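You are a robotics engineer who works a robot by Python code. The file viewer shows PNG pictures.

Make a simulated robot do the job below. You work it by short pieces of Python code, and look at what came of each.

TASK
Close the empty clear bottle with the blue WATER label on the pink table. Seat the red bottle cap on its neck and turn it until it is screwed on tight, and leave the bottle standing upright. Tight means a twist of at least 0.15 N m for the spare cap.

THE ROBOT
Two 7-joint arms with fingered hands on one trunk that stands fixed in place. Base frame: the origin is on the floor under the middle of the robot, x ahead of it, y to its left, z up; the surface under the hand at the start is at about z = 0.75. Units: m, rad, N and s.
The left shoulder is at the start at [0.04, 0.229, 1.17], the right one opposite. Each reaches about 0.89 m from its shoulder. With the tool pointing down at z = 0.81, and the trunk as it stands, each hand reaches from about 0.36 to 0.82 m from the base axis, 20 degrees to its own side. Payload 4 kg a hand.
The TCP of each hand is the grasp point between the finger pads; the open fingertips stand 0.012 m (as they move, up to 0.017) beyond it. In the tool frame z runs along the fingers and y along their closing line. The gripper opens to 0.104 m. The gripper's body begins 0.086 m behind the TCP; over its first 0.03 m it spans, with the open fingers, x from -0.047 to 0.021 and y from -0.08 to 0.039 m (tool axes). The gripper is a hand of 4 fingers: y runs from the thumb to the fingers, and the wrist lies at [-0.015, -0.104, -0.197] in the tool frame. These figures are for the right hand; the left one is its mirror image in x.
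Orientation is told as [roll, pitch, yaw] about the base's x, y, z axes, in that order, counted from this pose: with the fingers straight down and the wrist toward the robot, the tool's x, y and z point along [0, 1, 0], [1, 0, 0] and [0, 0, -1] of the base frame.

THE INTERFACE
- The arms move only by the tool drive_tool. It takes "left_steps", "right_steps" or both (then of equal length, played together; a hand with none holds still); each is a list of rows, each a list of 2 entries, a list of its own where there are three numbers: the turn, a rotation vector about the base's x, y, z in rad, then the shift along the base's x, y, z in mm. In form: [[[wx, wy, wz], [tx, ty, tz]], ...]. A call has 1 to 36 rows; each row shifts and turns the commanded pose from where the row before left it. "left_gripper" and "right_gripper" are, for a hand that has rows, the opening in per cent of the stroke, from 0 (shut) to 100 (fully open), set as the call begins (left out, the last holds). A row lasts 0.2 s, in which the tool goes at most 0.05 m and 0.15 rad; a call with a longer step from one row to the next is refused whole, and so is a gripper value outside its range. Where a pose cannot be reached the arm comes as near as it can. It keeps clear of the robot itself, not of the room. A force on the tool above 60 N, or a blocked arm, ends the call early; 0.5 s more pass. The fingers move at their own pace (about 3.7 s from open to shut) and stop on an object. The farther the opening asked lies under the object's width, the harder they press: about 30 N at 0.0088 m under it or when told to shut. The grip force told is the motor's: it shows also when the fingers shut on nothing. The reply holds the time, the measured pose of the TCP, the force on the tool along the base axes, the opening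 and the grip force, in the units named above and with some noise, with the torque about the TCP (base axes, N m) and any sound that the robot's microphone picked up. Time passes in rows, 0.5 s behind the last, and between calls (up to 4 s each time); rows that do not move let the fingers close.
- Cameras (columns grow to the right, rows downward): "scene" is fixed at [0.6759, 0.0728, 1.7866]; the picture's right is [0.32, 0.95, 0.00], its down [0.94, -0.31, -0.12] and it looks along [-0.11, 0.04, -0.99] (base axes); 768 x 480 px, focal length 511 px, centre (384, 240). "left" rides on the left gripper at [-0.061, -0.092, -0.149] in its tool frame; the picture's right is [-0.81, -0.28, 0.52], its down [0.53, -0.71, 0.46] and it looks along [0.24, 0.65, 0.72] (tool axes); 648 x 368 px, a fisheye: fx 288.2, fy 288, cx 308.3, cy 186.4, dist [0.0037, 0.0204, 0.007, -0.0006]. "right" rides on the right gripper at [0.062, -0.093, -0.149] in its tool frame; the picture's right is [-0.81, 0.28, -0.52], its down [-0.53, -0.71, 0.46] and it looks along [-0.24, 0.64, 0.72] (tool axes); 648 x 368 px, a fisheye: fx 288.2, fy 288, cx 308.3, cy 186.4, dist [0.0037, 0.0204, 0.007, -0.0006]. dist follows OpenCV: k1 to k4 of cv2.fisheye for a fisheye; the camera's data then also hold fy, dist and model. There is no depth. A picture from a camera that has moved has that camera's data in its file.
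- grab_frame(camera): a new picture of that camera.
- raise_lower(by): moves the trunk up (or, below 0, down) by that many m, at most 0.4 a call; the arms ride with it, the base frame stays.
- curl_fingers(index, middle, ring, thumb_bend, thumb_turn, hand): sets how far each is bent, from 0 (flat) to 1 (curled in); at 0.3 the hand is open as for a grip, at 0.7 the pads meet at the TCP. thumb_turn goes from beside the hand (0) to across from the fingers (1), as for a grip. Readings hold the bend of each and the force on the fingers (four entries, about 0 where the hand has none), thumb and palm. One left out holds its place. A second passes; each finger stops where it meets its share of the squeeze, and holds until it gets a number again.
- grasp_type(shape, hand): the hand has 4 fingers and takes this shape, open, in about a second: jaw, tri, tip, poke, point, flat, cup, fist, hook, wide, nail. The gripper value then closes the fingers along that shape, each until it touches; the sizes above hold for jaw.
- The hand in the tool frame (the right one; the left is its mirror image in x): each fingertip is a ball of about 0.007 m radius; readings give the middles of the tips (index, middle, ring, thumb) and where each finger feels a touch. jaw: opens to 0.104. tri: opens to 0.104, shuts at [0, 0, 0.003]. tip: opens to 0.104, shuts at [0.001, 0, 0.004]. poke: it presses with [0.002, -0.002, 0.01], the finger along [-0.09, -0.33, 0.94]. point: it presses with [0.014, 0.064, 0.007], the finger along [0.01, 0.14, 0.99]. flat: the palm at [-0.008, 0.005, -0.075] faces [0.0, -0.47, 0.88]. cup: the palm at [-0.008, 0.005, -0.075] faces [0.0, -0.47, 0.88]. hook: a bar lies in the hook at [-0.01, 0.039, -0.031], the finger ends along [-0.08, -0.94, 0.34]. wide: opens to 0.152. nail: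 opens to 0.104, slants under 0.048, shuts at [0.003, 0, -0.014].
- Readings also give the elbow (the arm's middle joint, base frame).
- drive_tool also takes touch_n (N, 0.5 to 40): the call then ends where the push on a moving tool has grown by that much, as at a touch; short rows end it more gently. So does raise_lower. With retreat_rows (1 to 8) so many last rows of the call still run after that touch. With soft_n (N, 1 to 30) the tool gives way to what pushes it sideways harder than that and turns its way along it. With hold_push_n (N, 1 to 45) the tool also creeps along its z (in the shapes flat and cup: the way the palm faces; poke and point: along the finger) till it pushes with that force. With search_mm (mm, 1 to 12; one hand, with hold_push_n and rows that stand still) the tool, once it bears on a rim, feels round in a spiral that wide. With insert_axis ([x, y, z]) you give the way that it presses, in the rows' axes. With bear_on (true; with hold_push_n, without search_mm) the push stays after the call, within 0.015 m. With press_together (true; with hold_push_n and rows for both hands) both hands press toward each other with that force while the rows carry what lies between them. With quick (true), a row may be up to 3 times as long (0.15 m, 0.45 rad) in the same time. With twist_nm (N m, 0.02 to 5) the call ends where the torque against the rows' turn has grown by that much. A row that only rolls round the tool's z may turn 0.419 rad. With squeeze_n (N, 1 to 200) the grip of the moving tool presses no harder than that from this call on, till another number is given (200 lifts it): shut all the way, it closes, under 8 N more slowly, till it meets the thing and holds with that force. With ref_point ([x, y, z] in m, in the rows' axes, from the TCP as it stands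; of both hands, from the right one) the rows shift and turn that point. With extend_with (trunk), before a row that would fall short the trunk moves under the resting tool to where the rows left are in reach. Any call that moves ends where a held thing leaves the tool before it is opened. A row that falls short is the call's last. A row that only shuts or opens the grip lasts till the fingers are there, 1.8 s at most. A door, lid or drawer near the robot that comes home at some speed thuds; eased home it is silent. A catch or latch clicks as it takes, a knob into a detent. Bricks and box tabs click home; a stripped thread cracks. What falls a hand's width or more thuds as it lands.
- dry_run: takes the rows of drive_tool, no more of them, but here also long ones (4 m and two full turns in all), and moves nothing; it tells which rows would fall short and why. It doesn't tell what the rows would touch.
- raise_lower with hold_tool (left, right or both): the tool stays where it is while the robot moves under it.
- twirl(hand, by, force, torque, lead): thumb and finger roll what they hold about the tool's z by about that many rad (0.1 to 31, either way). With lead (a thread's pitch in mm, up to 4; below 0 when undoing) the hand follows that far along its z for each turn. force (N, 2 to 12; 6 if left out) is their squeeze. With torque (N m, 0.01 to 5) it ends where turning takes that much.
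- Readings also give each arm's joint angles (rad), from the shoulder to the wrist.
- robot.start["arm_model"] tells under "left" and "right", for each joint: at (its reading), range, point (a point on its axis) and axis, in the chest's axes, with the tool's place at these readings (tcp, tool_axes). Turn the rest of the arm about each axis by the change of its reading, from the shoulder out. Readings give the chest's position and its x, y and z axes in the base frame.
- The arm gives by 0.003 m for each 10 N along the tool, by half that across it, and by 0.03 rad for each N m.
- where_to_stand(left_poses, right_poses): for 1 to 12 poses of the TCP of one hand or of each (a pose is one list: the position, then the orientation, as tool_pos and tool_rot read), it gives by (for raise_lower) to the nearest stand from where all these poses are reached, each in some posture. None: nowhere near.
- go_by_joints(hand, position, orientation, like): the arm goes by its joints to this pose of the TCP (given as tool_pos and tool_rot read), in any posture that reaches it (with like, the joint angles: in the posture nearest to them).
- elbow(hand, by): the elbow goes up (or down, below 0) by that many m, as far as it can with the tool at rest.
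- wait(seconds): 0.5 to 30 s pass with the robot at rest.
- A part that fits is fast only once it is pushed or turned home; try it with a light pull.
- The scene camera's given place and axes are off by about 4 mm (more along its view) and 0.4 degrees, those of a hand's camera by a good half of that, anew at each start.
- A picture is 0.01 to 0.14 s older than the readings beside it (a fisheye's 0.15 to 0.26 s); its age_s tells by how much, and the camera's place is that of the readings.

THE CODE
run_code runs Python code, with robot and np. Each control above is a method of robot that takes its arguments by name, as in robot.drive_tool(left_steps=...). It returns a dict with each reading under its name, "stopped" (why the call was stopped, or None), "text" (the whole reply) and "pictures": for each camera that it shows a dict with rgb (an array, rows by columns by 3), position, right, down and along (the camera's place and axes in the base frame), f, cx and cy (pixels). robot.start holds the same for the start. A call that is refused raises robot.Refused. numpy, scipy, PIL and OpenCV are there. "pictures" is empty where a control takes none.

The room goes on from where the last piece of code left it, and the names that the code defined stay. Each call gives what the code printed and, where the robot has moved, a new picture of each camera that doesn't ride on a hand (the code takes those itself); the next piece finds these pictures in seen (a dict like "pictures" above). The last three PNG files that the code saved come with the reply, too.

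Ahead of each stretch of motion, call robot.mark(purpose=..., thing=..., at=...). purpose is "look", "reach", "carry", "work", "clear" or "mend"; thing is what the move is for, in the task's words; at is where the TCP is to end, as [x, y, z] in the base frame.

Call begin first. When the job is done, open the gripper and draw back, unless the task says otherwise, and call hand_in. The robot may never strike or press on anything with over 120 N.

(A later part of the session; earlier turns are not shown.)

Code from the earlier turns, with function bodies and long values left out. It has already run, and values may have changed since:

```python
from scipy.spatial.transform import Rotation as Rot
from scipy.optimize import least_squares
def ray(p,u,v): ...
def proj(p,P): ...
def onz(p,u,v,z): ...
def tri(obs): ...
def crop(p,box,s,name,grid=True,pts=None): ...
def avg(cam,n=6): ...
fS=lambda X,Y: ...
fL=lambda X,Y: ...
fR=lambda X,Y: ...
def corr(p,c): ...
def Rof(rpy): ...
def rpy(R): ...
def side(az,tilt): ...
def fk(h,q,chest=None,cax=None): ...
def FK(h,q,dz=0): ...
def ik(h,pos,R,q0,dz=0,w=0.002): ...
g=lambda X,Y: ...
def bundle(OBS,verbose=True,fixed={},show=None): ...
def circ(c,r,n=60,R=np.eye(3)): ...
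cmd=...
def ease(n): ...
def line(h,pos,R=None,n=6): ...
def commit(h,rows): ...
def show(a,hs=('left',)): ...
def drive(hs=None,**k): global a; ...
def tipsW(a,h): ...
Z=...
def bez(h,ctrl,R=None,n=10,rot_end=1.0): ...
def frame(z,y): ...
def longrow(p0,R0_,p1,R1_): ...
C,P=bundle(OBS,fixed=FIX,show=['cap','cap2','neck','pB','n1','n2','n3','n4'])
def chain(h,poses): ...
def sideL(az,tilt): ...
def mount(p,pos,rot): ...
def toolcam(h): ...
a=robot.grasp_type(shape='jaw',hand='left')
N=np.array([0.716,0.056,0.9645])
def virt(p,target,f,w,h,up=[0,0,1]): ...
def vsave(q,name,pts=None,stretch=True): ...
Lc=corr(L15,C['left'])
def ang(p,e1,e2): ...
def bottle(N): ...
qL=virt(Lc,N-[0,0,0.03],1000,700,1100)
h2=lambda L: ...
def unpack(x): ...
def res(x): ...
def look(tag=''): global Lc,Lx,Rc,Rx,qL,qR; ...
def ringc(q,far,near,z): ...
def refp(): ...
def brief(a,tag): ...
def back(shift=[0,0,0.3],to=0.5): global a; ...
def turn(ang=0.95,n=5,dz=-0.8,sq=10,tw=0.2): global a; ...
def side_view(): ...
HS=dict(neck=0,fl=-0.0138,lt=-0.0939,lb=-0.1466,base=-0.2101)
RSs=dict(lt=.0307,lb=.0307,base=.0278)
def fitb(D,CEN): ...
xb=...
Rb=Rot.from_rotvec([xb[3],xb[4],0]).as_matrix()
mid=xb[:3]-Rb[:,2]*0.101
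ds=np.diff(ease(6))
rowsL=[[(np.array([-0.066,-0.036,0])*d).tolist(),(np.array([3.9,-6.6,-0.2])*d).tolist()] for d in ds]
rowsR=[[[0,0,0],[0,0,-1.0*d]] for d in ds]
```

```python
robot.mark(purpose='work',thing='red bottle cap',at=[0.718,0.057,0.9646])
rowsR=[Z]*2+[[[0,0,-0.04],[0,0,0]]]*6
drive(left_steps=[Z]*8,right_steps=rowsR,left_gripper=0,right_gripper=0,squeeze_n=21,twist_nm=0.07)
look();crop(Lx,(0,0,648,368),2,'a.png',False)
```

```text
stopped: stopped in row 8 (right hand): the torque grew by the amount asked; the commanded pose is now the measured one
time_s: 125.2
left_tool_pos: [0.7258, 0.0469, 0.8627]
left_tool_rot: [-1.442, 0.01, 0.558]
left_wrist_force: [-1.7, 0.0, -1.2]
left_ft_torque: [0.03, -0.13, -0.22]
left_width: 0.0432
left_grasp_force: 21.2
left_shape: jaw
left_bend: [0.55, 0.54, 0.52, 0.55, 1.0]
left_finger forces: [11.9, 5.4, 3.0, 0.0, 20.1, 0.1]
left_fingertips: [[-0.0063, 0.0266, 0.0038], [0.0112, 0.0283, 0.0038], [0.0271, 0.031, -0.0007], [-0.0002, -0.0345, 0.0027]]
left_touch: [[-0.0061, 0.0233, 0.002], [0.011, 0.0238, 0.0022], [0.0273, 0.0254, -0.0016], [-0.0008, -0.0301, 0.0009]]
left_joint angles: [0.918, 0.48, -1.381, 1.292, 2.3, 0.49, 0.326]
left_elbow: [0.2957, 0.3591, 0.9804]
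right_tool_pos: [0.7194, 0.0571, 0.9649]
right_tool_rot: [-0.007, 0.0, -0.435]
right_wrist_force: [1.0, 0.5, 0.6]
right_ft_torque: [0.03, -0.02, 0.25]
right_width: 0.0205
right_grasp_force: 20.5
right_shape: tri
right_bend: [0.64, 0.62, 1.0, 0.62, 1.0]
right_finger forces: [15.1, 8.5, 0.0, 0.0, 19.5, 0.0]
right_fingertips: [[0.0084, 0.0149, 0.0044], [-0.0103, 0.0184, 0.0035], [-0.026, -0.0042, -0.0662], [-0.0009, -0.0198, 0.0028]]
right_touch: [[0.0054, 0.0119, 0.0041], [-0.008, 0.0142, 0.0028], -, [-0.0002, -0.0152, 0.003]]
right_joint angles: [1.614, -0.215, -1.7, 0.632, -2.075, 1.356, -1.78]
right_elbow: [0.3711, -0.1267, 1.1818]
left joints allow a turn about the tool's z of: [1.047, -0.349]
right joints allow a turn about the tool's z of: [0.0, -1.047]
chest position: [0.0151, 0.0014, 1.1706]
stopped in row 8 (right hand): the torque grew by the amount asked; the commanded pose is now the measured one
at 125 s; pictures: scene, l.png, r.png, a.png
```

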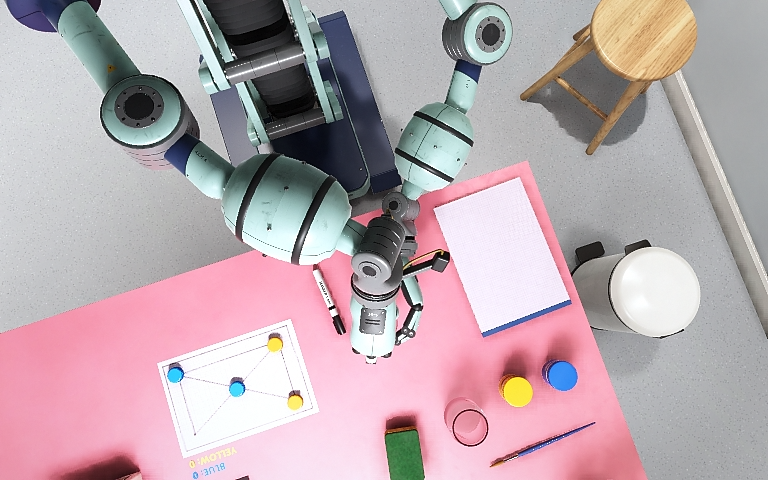

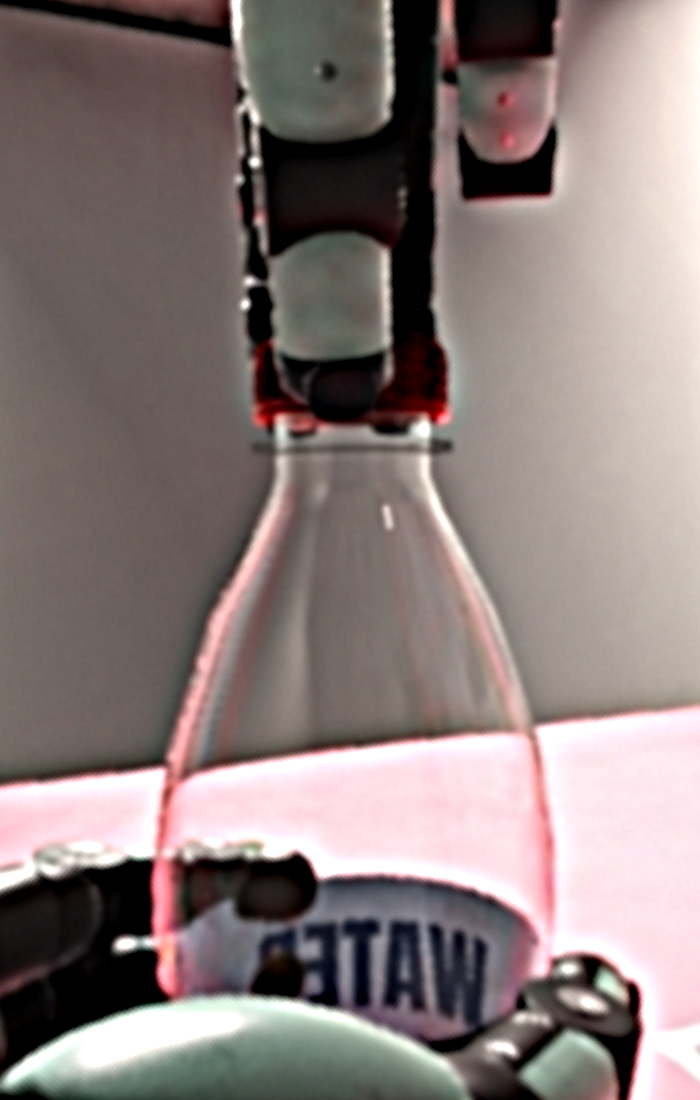

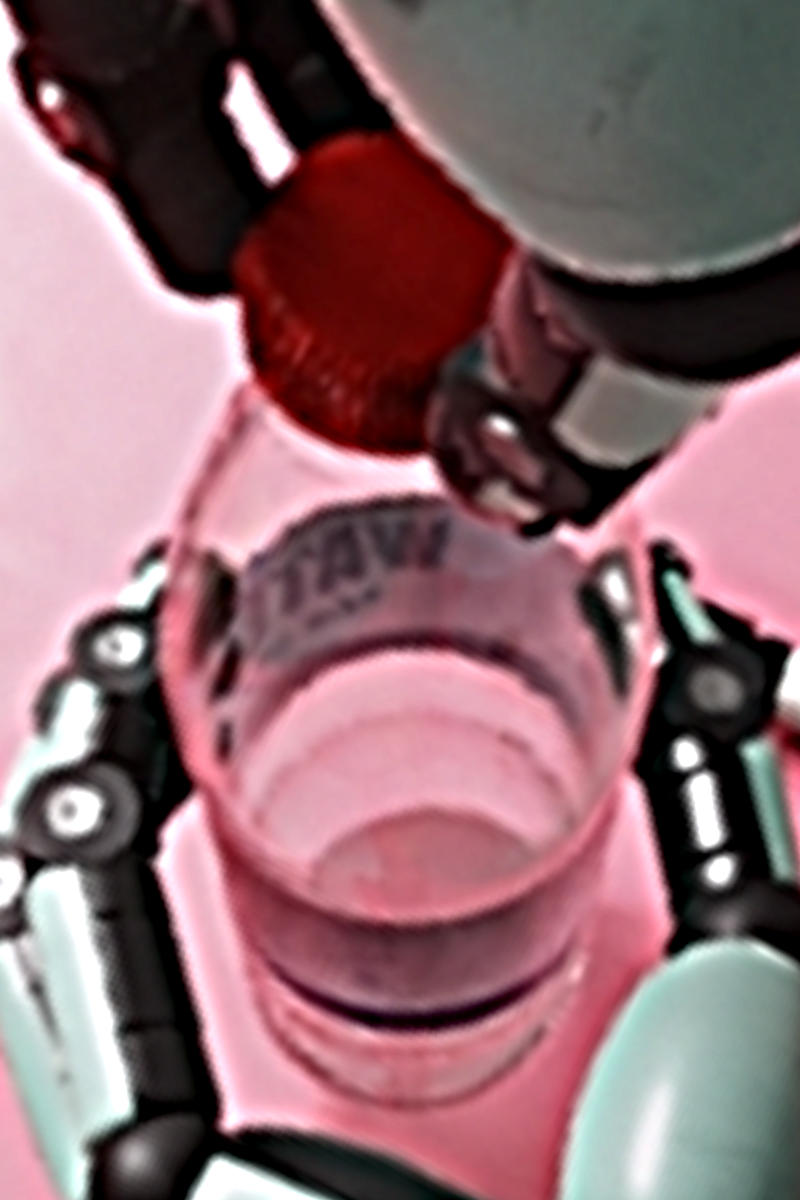

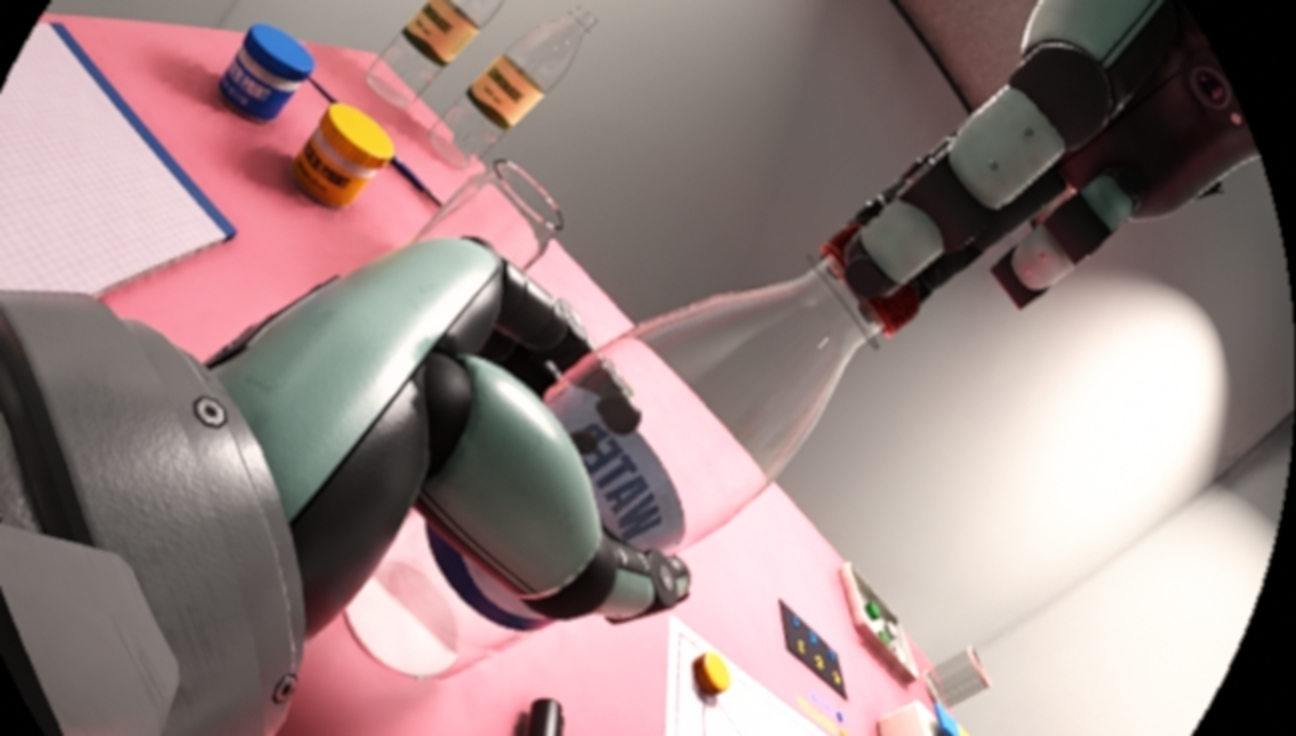

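```python
p0=cmd['right'][0].copy();end=np.array([0.60,-0.12,1.07])
rows=[Z]*3+bez('right',[p0+[0,0,0.09],p0+[-0.04,-0.04,0.11],end],Rof([0,0,-0.1]),n=11)
d=robot.dry_run(right_steps=rows);print(d['text'])
if d['text'].startswith('every row'):
    robot.mark(purpose='clear',thing='red bottle cap',at=end.tolist())
    drive(hs=('left','right'),right_steps=rows,right_gripper=100)
    look();Sx=avg('scene');crop(Sx,(335,270,445,370),9,'a.png')
```

```text
every row is in reach
right fingertips at the last pose, as now bent (base frame): [[0.615, -0.114, 1.066], [0.616, -0.132, 1.066], [0.591, -0.147, 1.135], [0.579, -0.12, 1.066]]
stopped: None
time_s: 130.3
left_tool_pos: [0.726, 0.047, 0.8626]
left_tool_rot: [-1.439, 0.012, 0.564]
left_wrist_force: [0.1, 0.0, 0.8]
left_ft_torque: [-0.02, 0.01, -0.03]
left_width: 0.0424
left_grasp_force: 20.5
left_shape: jaw
left_bend: [0.55, 0.54, 0.52, 0.55, 1.0]
left_finger forces: [11.5, 5.7, 3.3, 0.1, 21.4, 0.0]
left_fingertips: [[-0.0063, 0.0266, 0.0038], [0.0105, 0.0282, 0.0045], [0.0271, 0.031, -0.0007], [0.0, -0.0341, 0.0028]]
left_touch: [[-0.0049, 0.0233, 0.0018], [0.0104, 0.0234, 0.0026], [0.0267, 0.025, -0.0018], [-0.0002, -0.0303, 0.0]]
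left_joint angles: [0.922, 0.478, -1.384, 1.293, 2.318, 0.499, 0.316]
left_elbow: [0.297, 0.3624, 0.9796]
right_tool_pos: [0.5993, -0.1208, 1.0701]
right_tool_rot: [0.011, -0.005, -0.105]
right_wrist_force: [-0.6, -0.4, -0.4]
right_ft_torque: [0.0, 0.03, -0.01]
right_width: 0.099
right_grasp_force: 0.1
right_shape: tri
right_bend: [0.3, 0.3, 0.95, 0.33, 0.97]
right_finger forces: [0.0, 0.0, 0.0, 0.1, 0.0, 0.0]
right_fingertips: [[0.0094, 0.058, 0.0024], [-0.0074, 0.0596, 0.0044], [-0.0248, -0.0074, -0.0555], [0.0, -0.0592, 0.0021]]
right_joint angles: [1.827, 0.623, -1.602, 1.799, -1.976, 1.443, -1.833]
right_elbow: [0.3275, -0.4035, 1.2454]
right joints allow a turn about the tool's z of: [2.094, -0.873]
chest position: [0.0147, 0.0011, 1.1706]
at 130 s; pictures: scene, l.png, r.png, a.png
```

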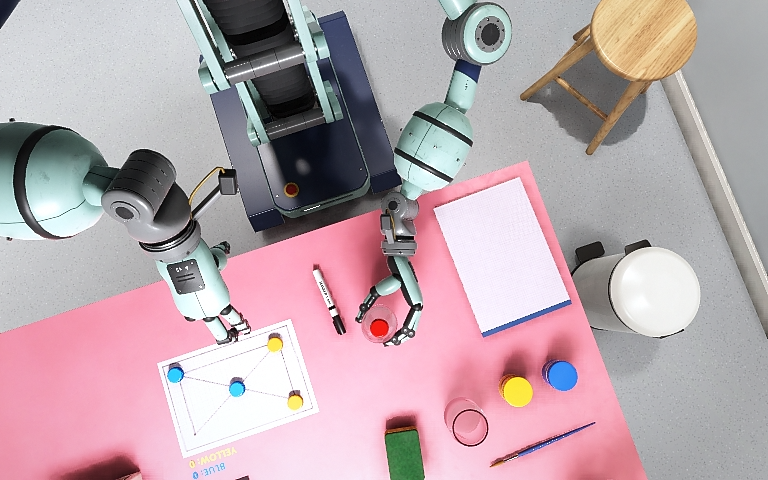

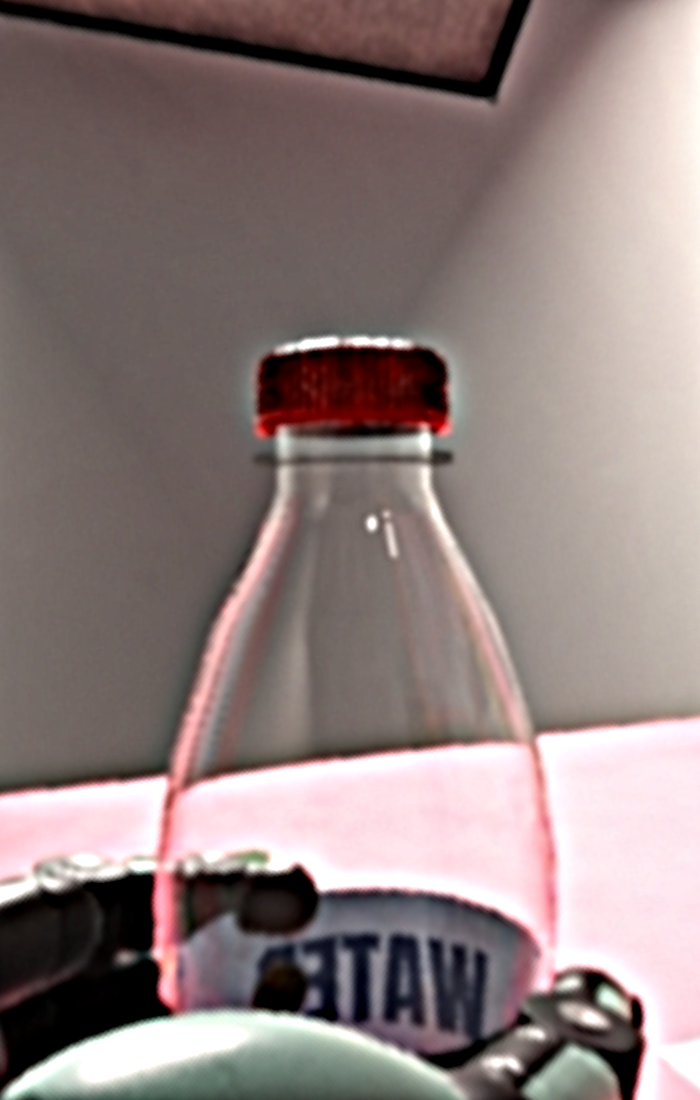

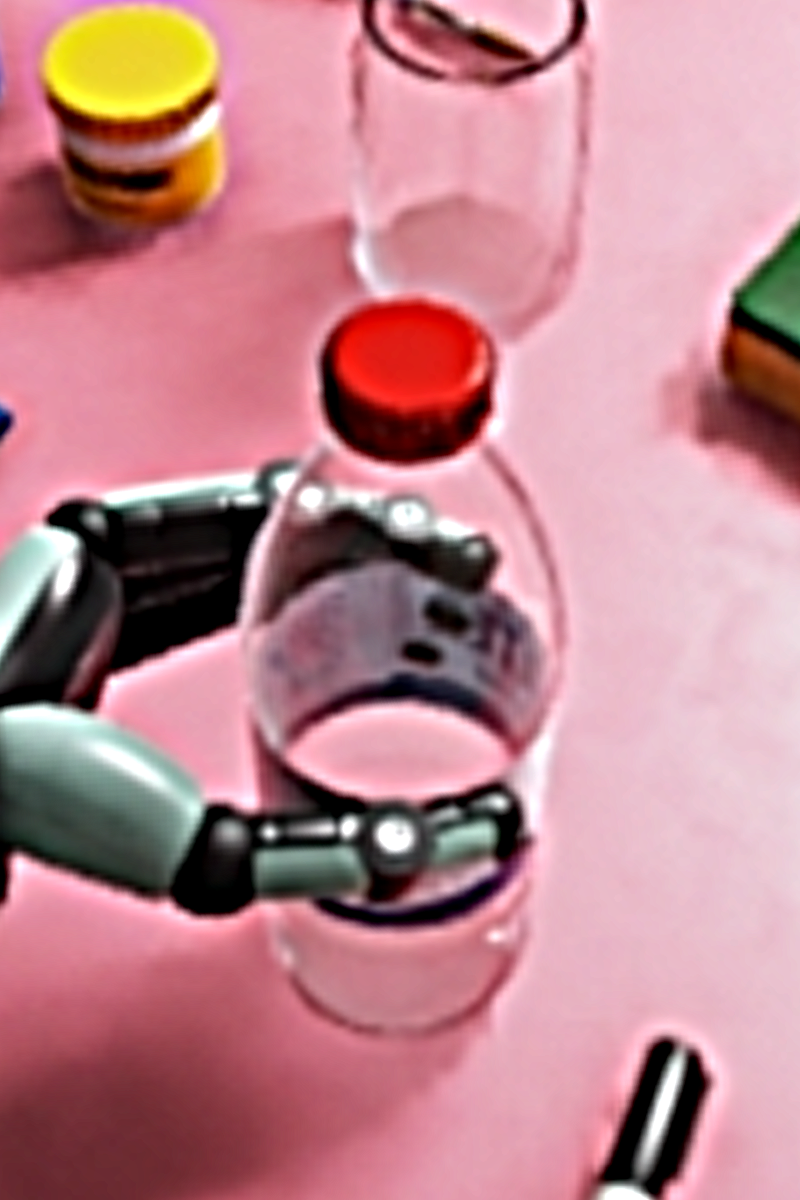

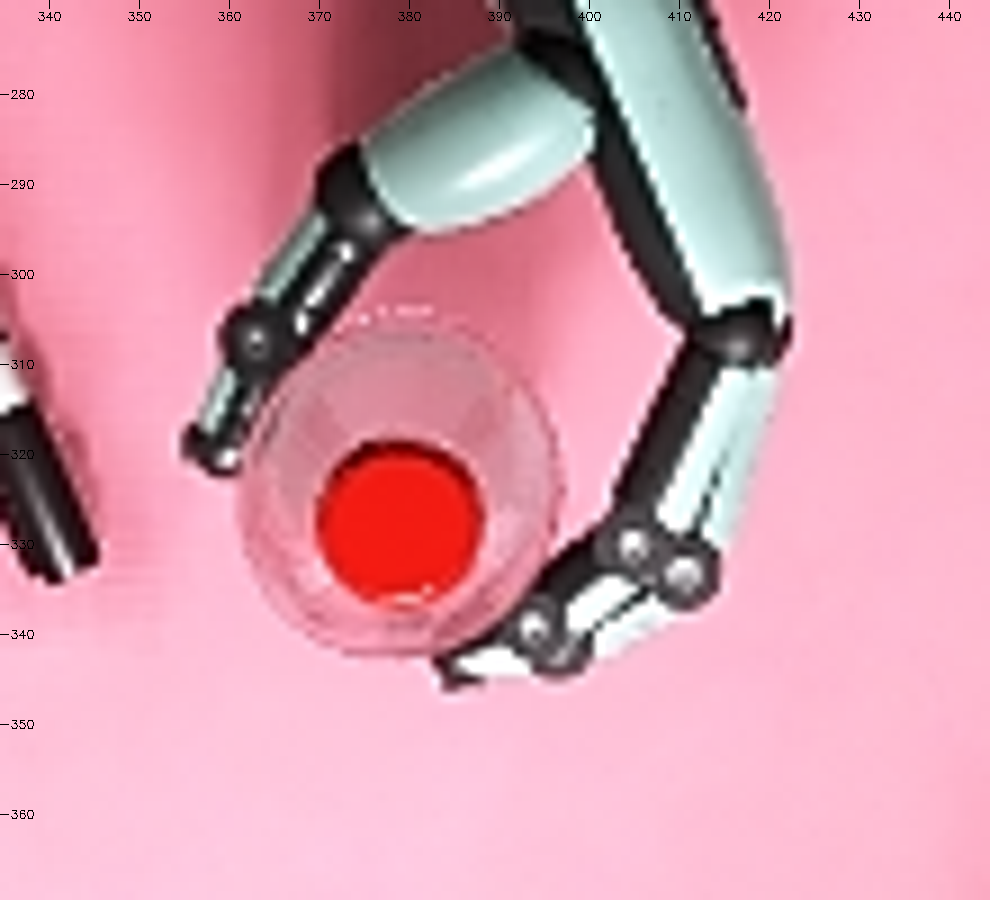

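```python
cmd['left']=[np.array(a['left_tool_pos']),Rof(a['left_tool_rot'])]
p0,Rl=cmd['left'];end=p0-0.15*Rl[:,2]+[-0.02,0,0.07]
rows=[Z]*8+bez('left',[p0-0.08*Rl[:,2],p0-0.14*Rl[:,2],end],n=12)
q=np.array(a['left_joint angles']);p=p0.copy();o=[]
for w,t_ in rows[8:]:
    p=p+np.array(t_)/1000;q,e=ik('left',p,Rl,q);o.append(round(q[5],2))
print(np.array(o),end)
d=robot.dry_run(left_steps=rows);print(d['text'])
if d['text'].startswith('every row') and min(o)>0.25:
    robot.mark(purpose='clear',thing='clear bottle with the blue WATER label',at=end.tolist())
    drive(left_steps=rows,left_gripper=100)
    look();Sx=avg('scene');crop(Lx,(0,0,648,368),2,'a.png',False)
    im=Sx['rgb'].astype(int);m=(im[...,0]>150)&(im[...,1]<70)&(im[...,2]<70);m[:290]=0;m[370:]=0;m[:,:340]=0;m[:,430:]=0
    v,u=np.nonzero(m);cp=onz(corr(Sx,C['scene']),u.mean(),v.mean(),0.966);print('cap',cp,'moved',np.linalg.norm(cp[:2]-P['neck'][:2]))
```

```text
[0.5  0.5  0.51 0.51 0.52 0.52 0.52 0.53 0.54 0.55 0.55 0.56] [0.62670968 0.17279558 0.95231085]
every row is in reach
left fingertips at the last pose, as now bent (base frame): [[0.651, 0.183, 0.958], [0.651, 0.186, 0.942], [0.65, 0.192, 0.925], [0.599, 0.152, 0.953]]
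stopped: None
time_s: 137.3
left_tool_pos: [0.6274, 0.1744, 0.9535]
left_tool_rot: [-1.441, 0.011, 0.565]
left_wrist_force: [-0.7, -0.1, 0.1]
left_ft_torque: [0.01, -0.02, -0.01]
left_width: 0.0956
left_grasp_force: 0.1
left_shape: jaw
left_bend: [0.31, 0.3, 0.3, 0.35, 0.97]
left_finger forces: [0.1, 0.0, 0.0, 0.0, 0.1, 0.1]
left_fingertips: [[-0.0064, 0.057, 0.0028], [0.011, 0.0589, 0.0033], [0.027, 0.06, 0.0005], [-0.0004, -0.0601, 0.0015]]
left_joint angles: [0.941, 1.019, -1.386, 1.906, 2.538, 0.557, 0.195]
left_elbow: [0.2112, 0.507, 1.0546]
left joints allow a turn about the tool's z of: [5.061, -0.175]
chest position: [0.0148, 0.0013, 1.1706]
cap [0.71187619 0.05432584 0.966     ] moved 0.04184890552656623
at 140 s; pictures: scene, l.png, r.png, a.png
```

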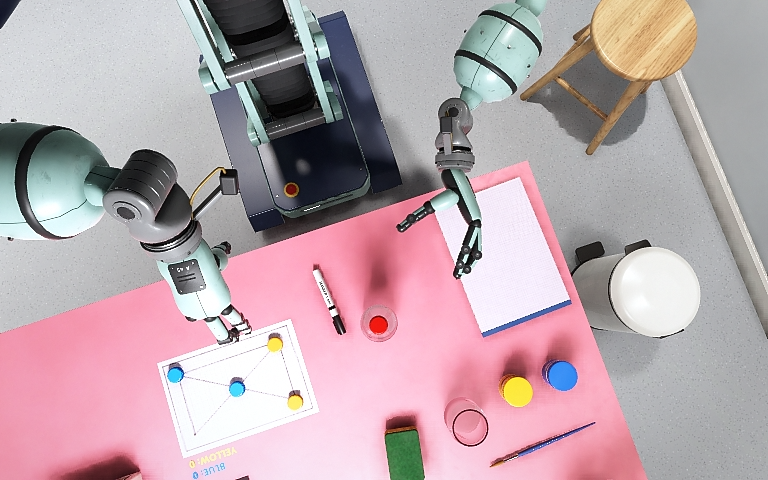

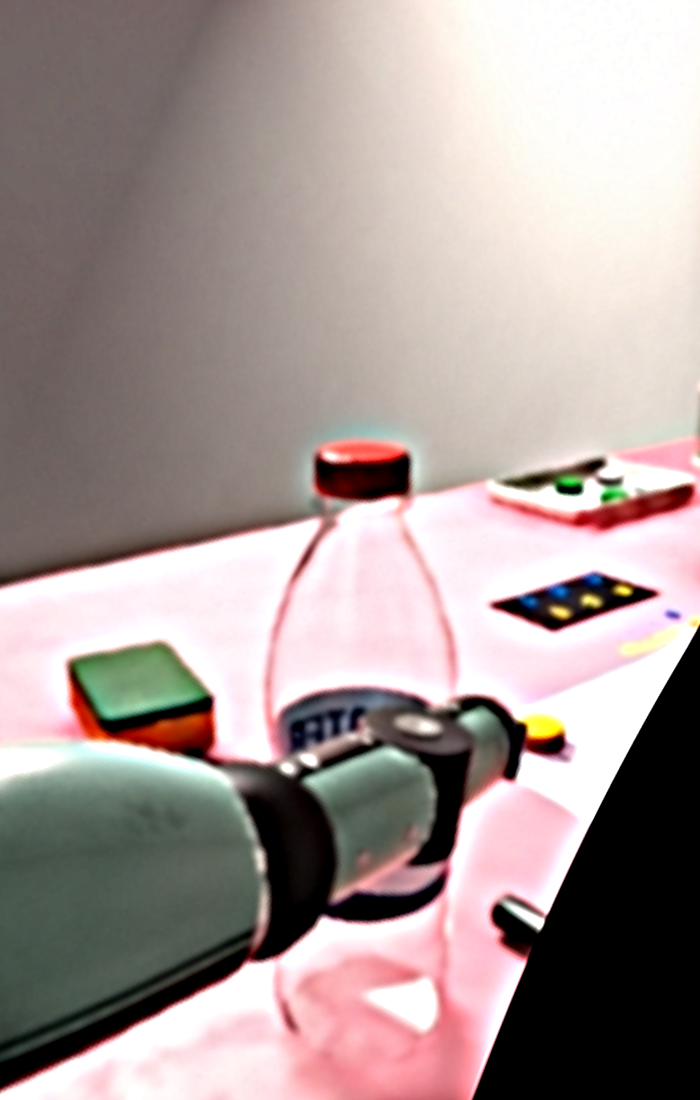

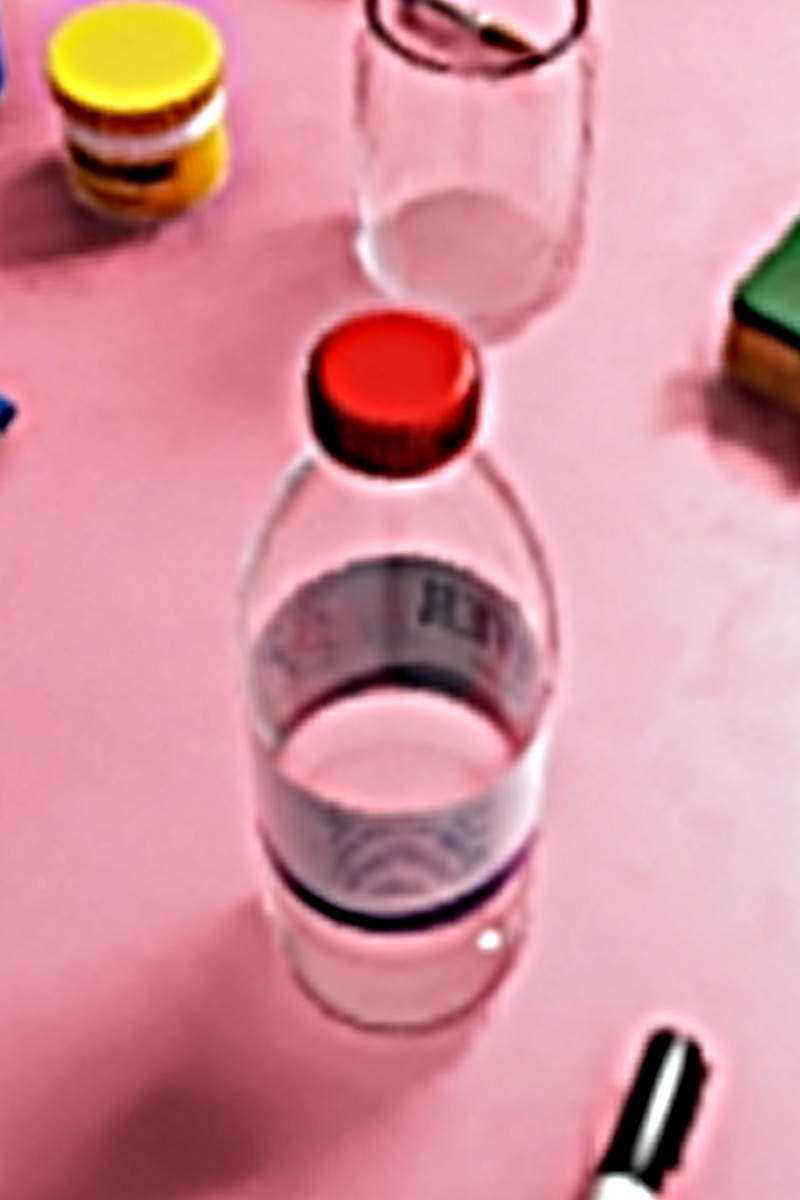

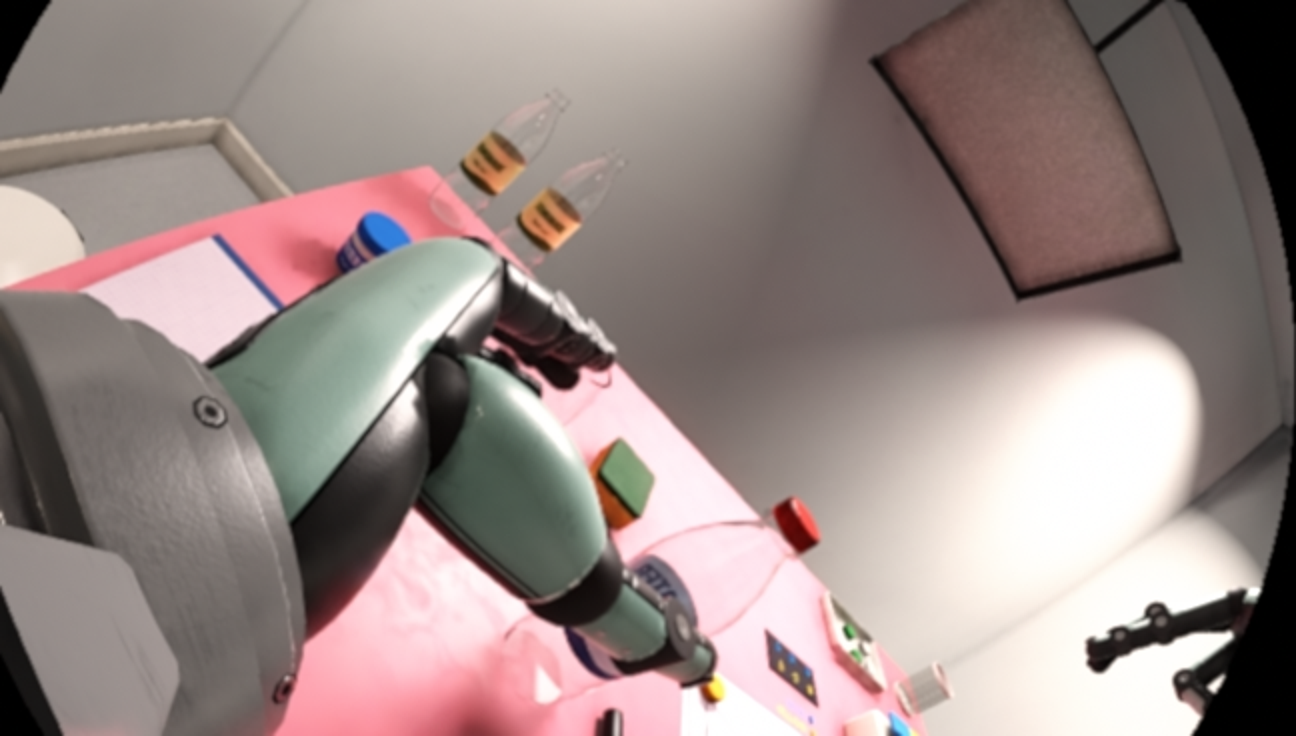

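```python
def cappos():
    Sx=avg('scene',4);im=Sx['rgb'].astype(int);m=(im[...,0]>150)&(im[...,1]<70)&(im[...,2]<70);m[:290]=0;m[370:]=0;m[:,:340]=0;m[:,430:]=0
    v,u=np.nonzero(m);return onz(corr(Sx,C['scene']),u.mean(),v.mean(),0.966)
print(cappos())
for i in range(2):
    w=robot.wait(seconds=0.7);print(w['time_s'],cappos())
look()
```

```text
[0.71187619 0.05432584 0.966     ]
142.6 [0.71187619 0.05432584 0.966     ]
143.6 [0.71187619 0.05432584 0.966     ]
at 145 s; pictures: scene, l.png, r.png, a.png
```

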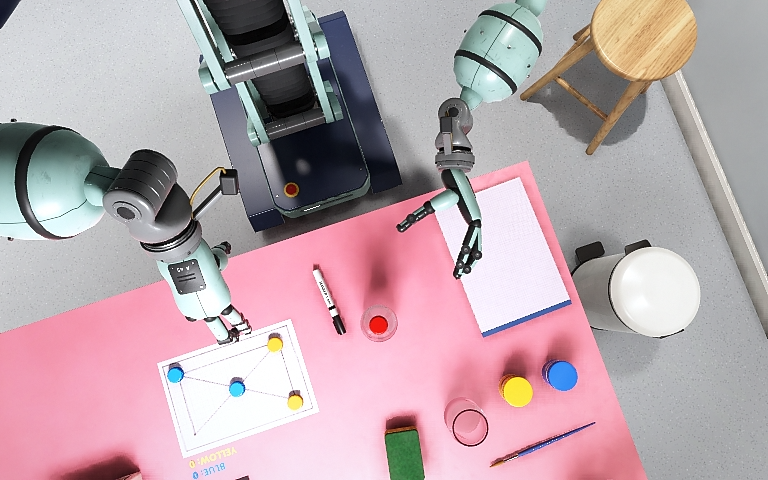

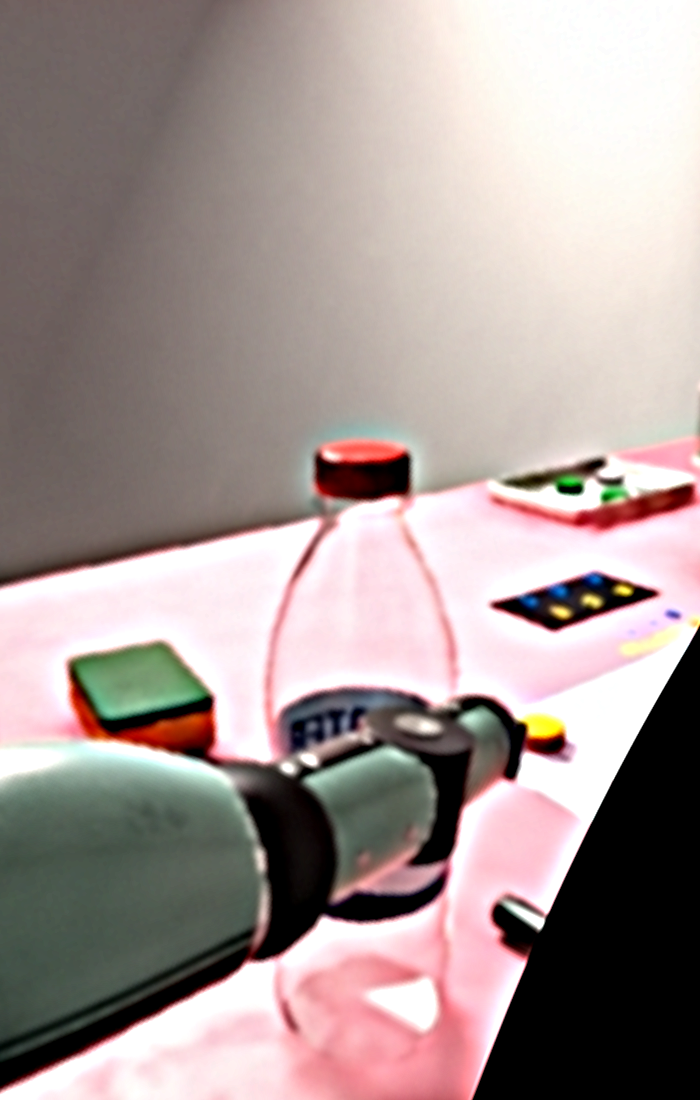

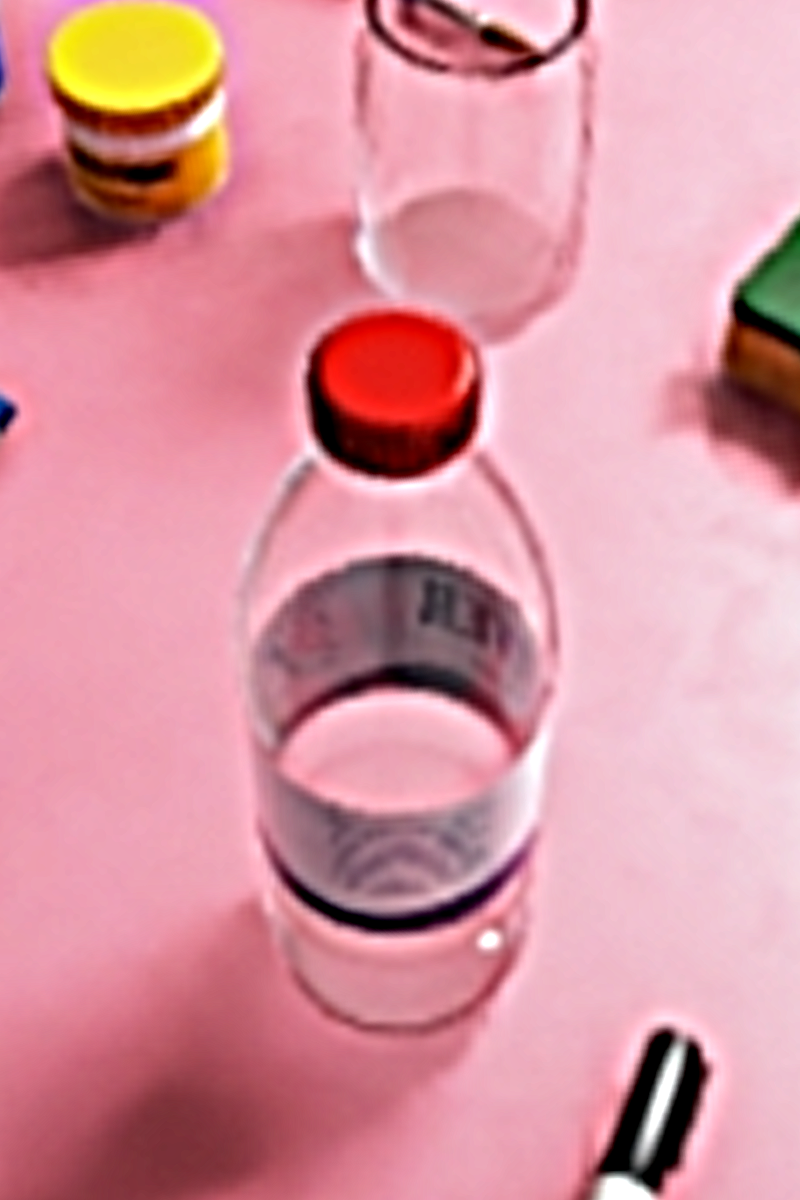

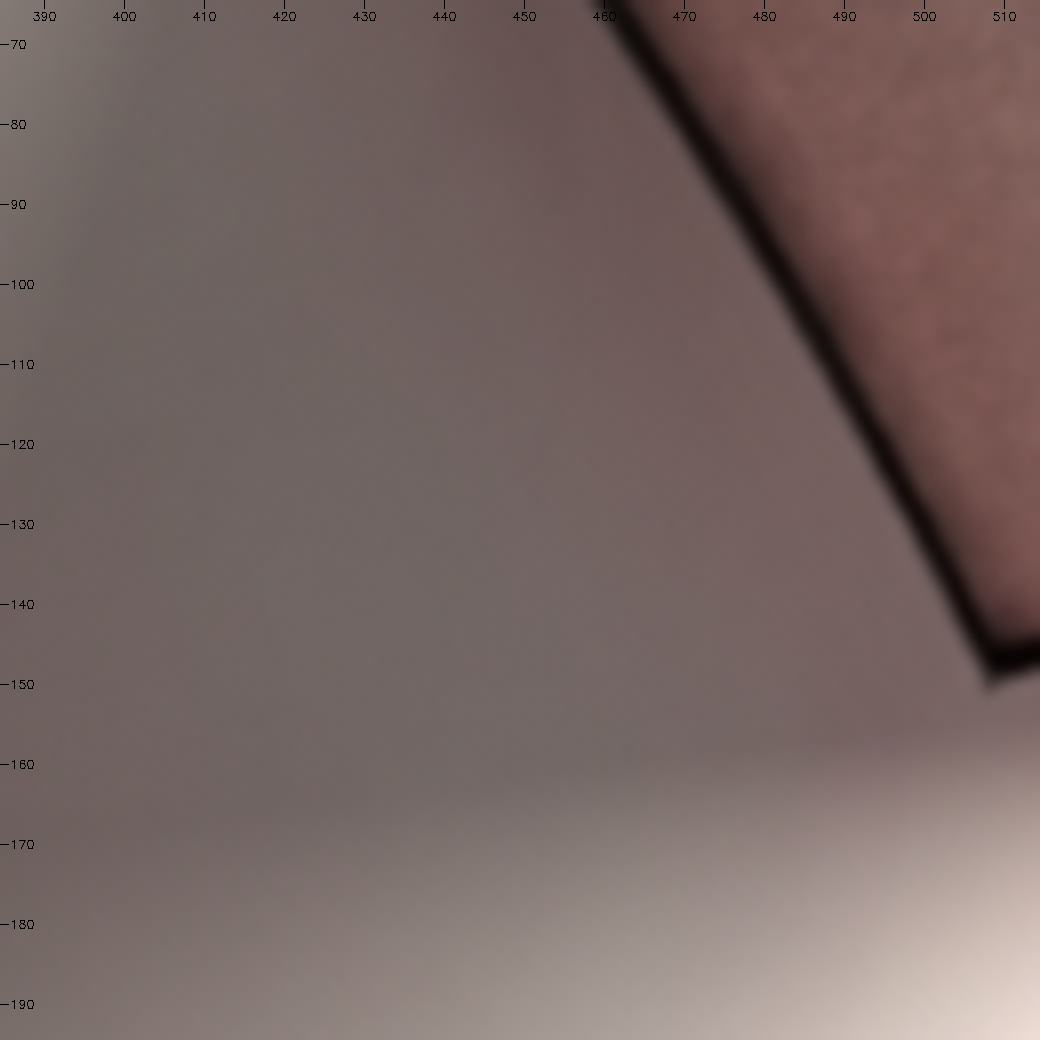

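Request:
hand_in()

```text
Handed in.
```

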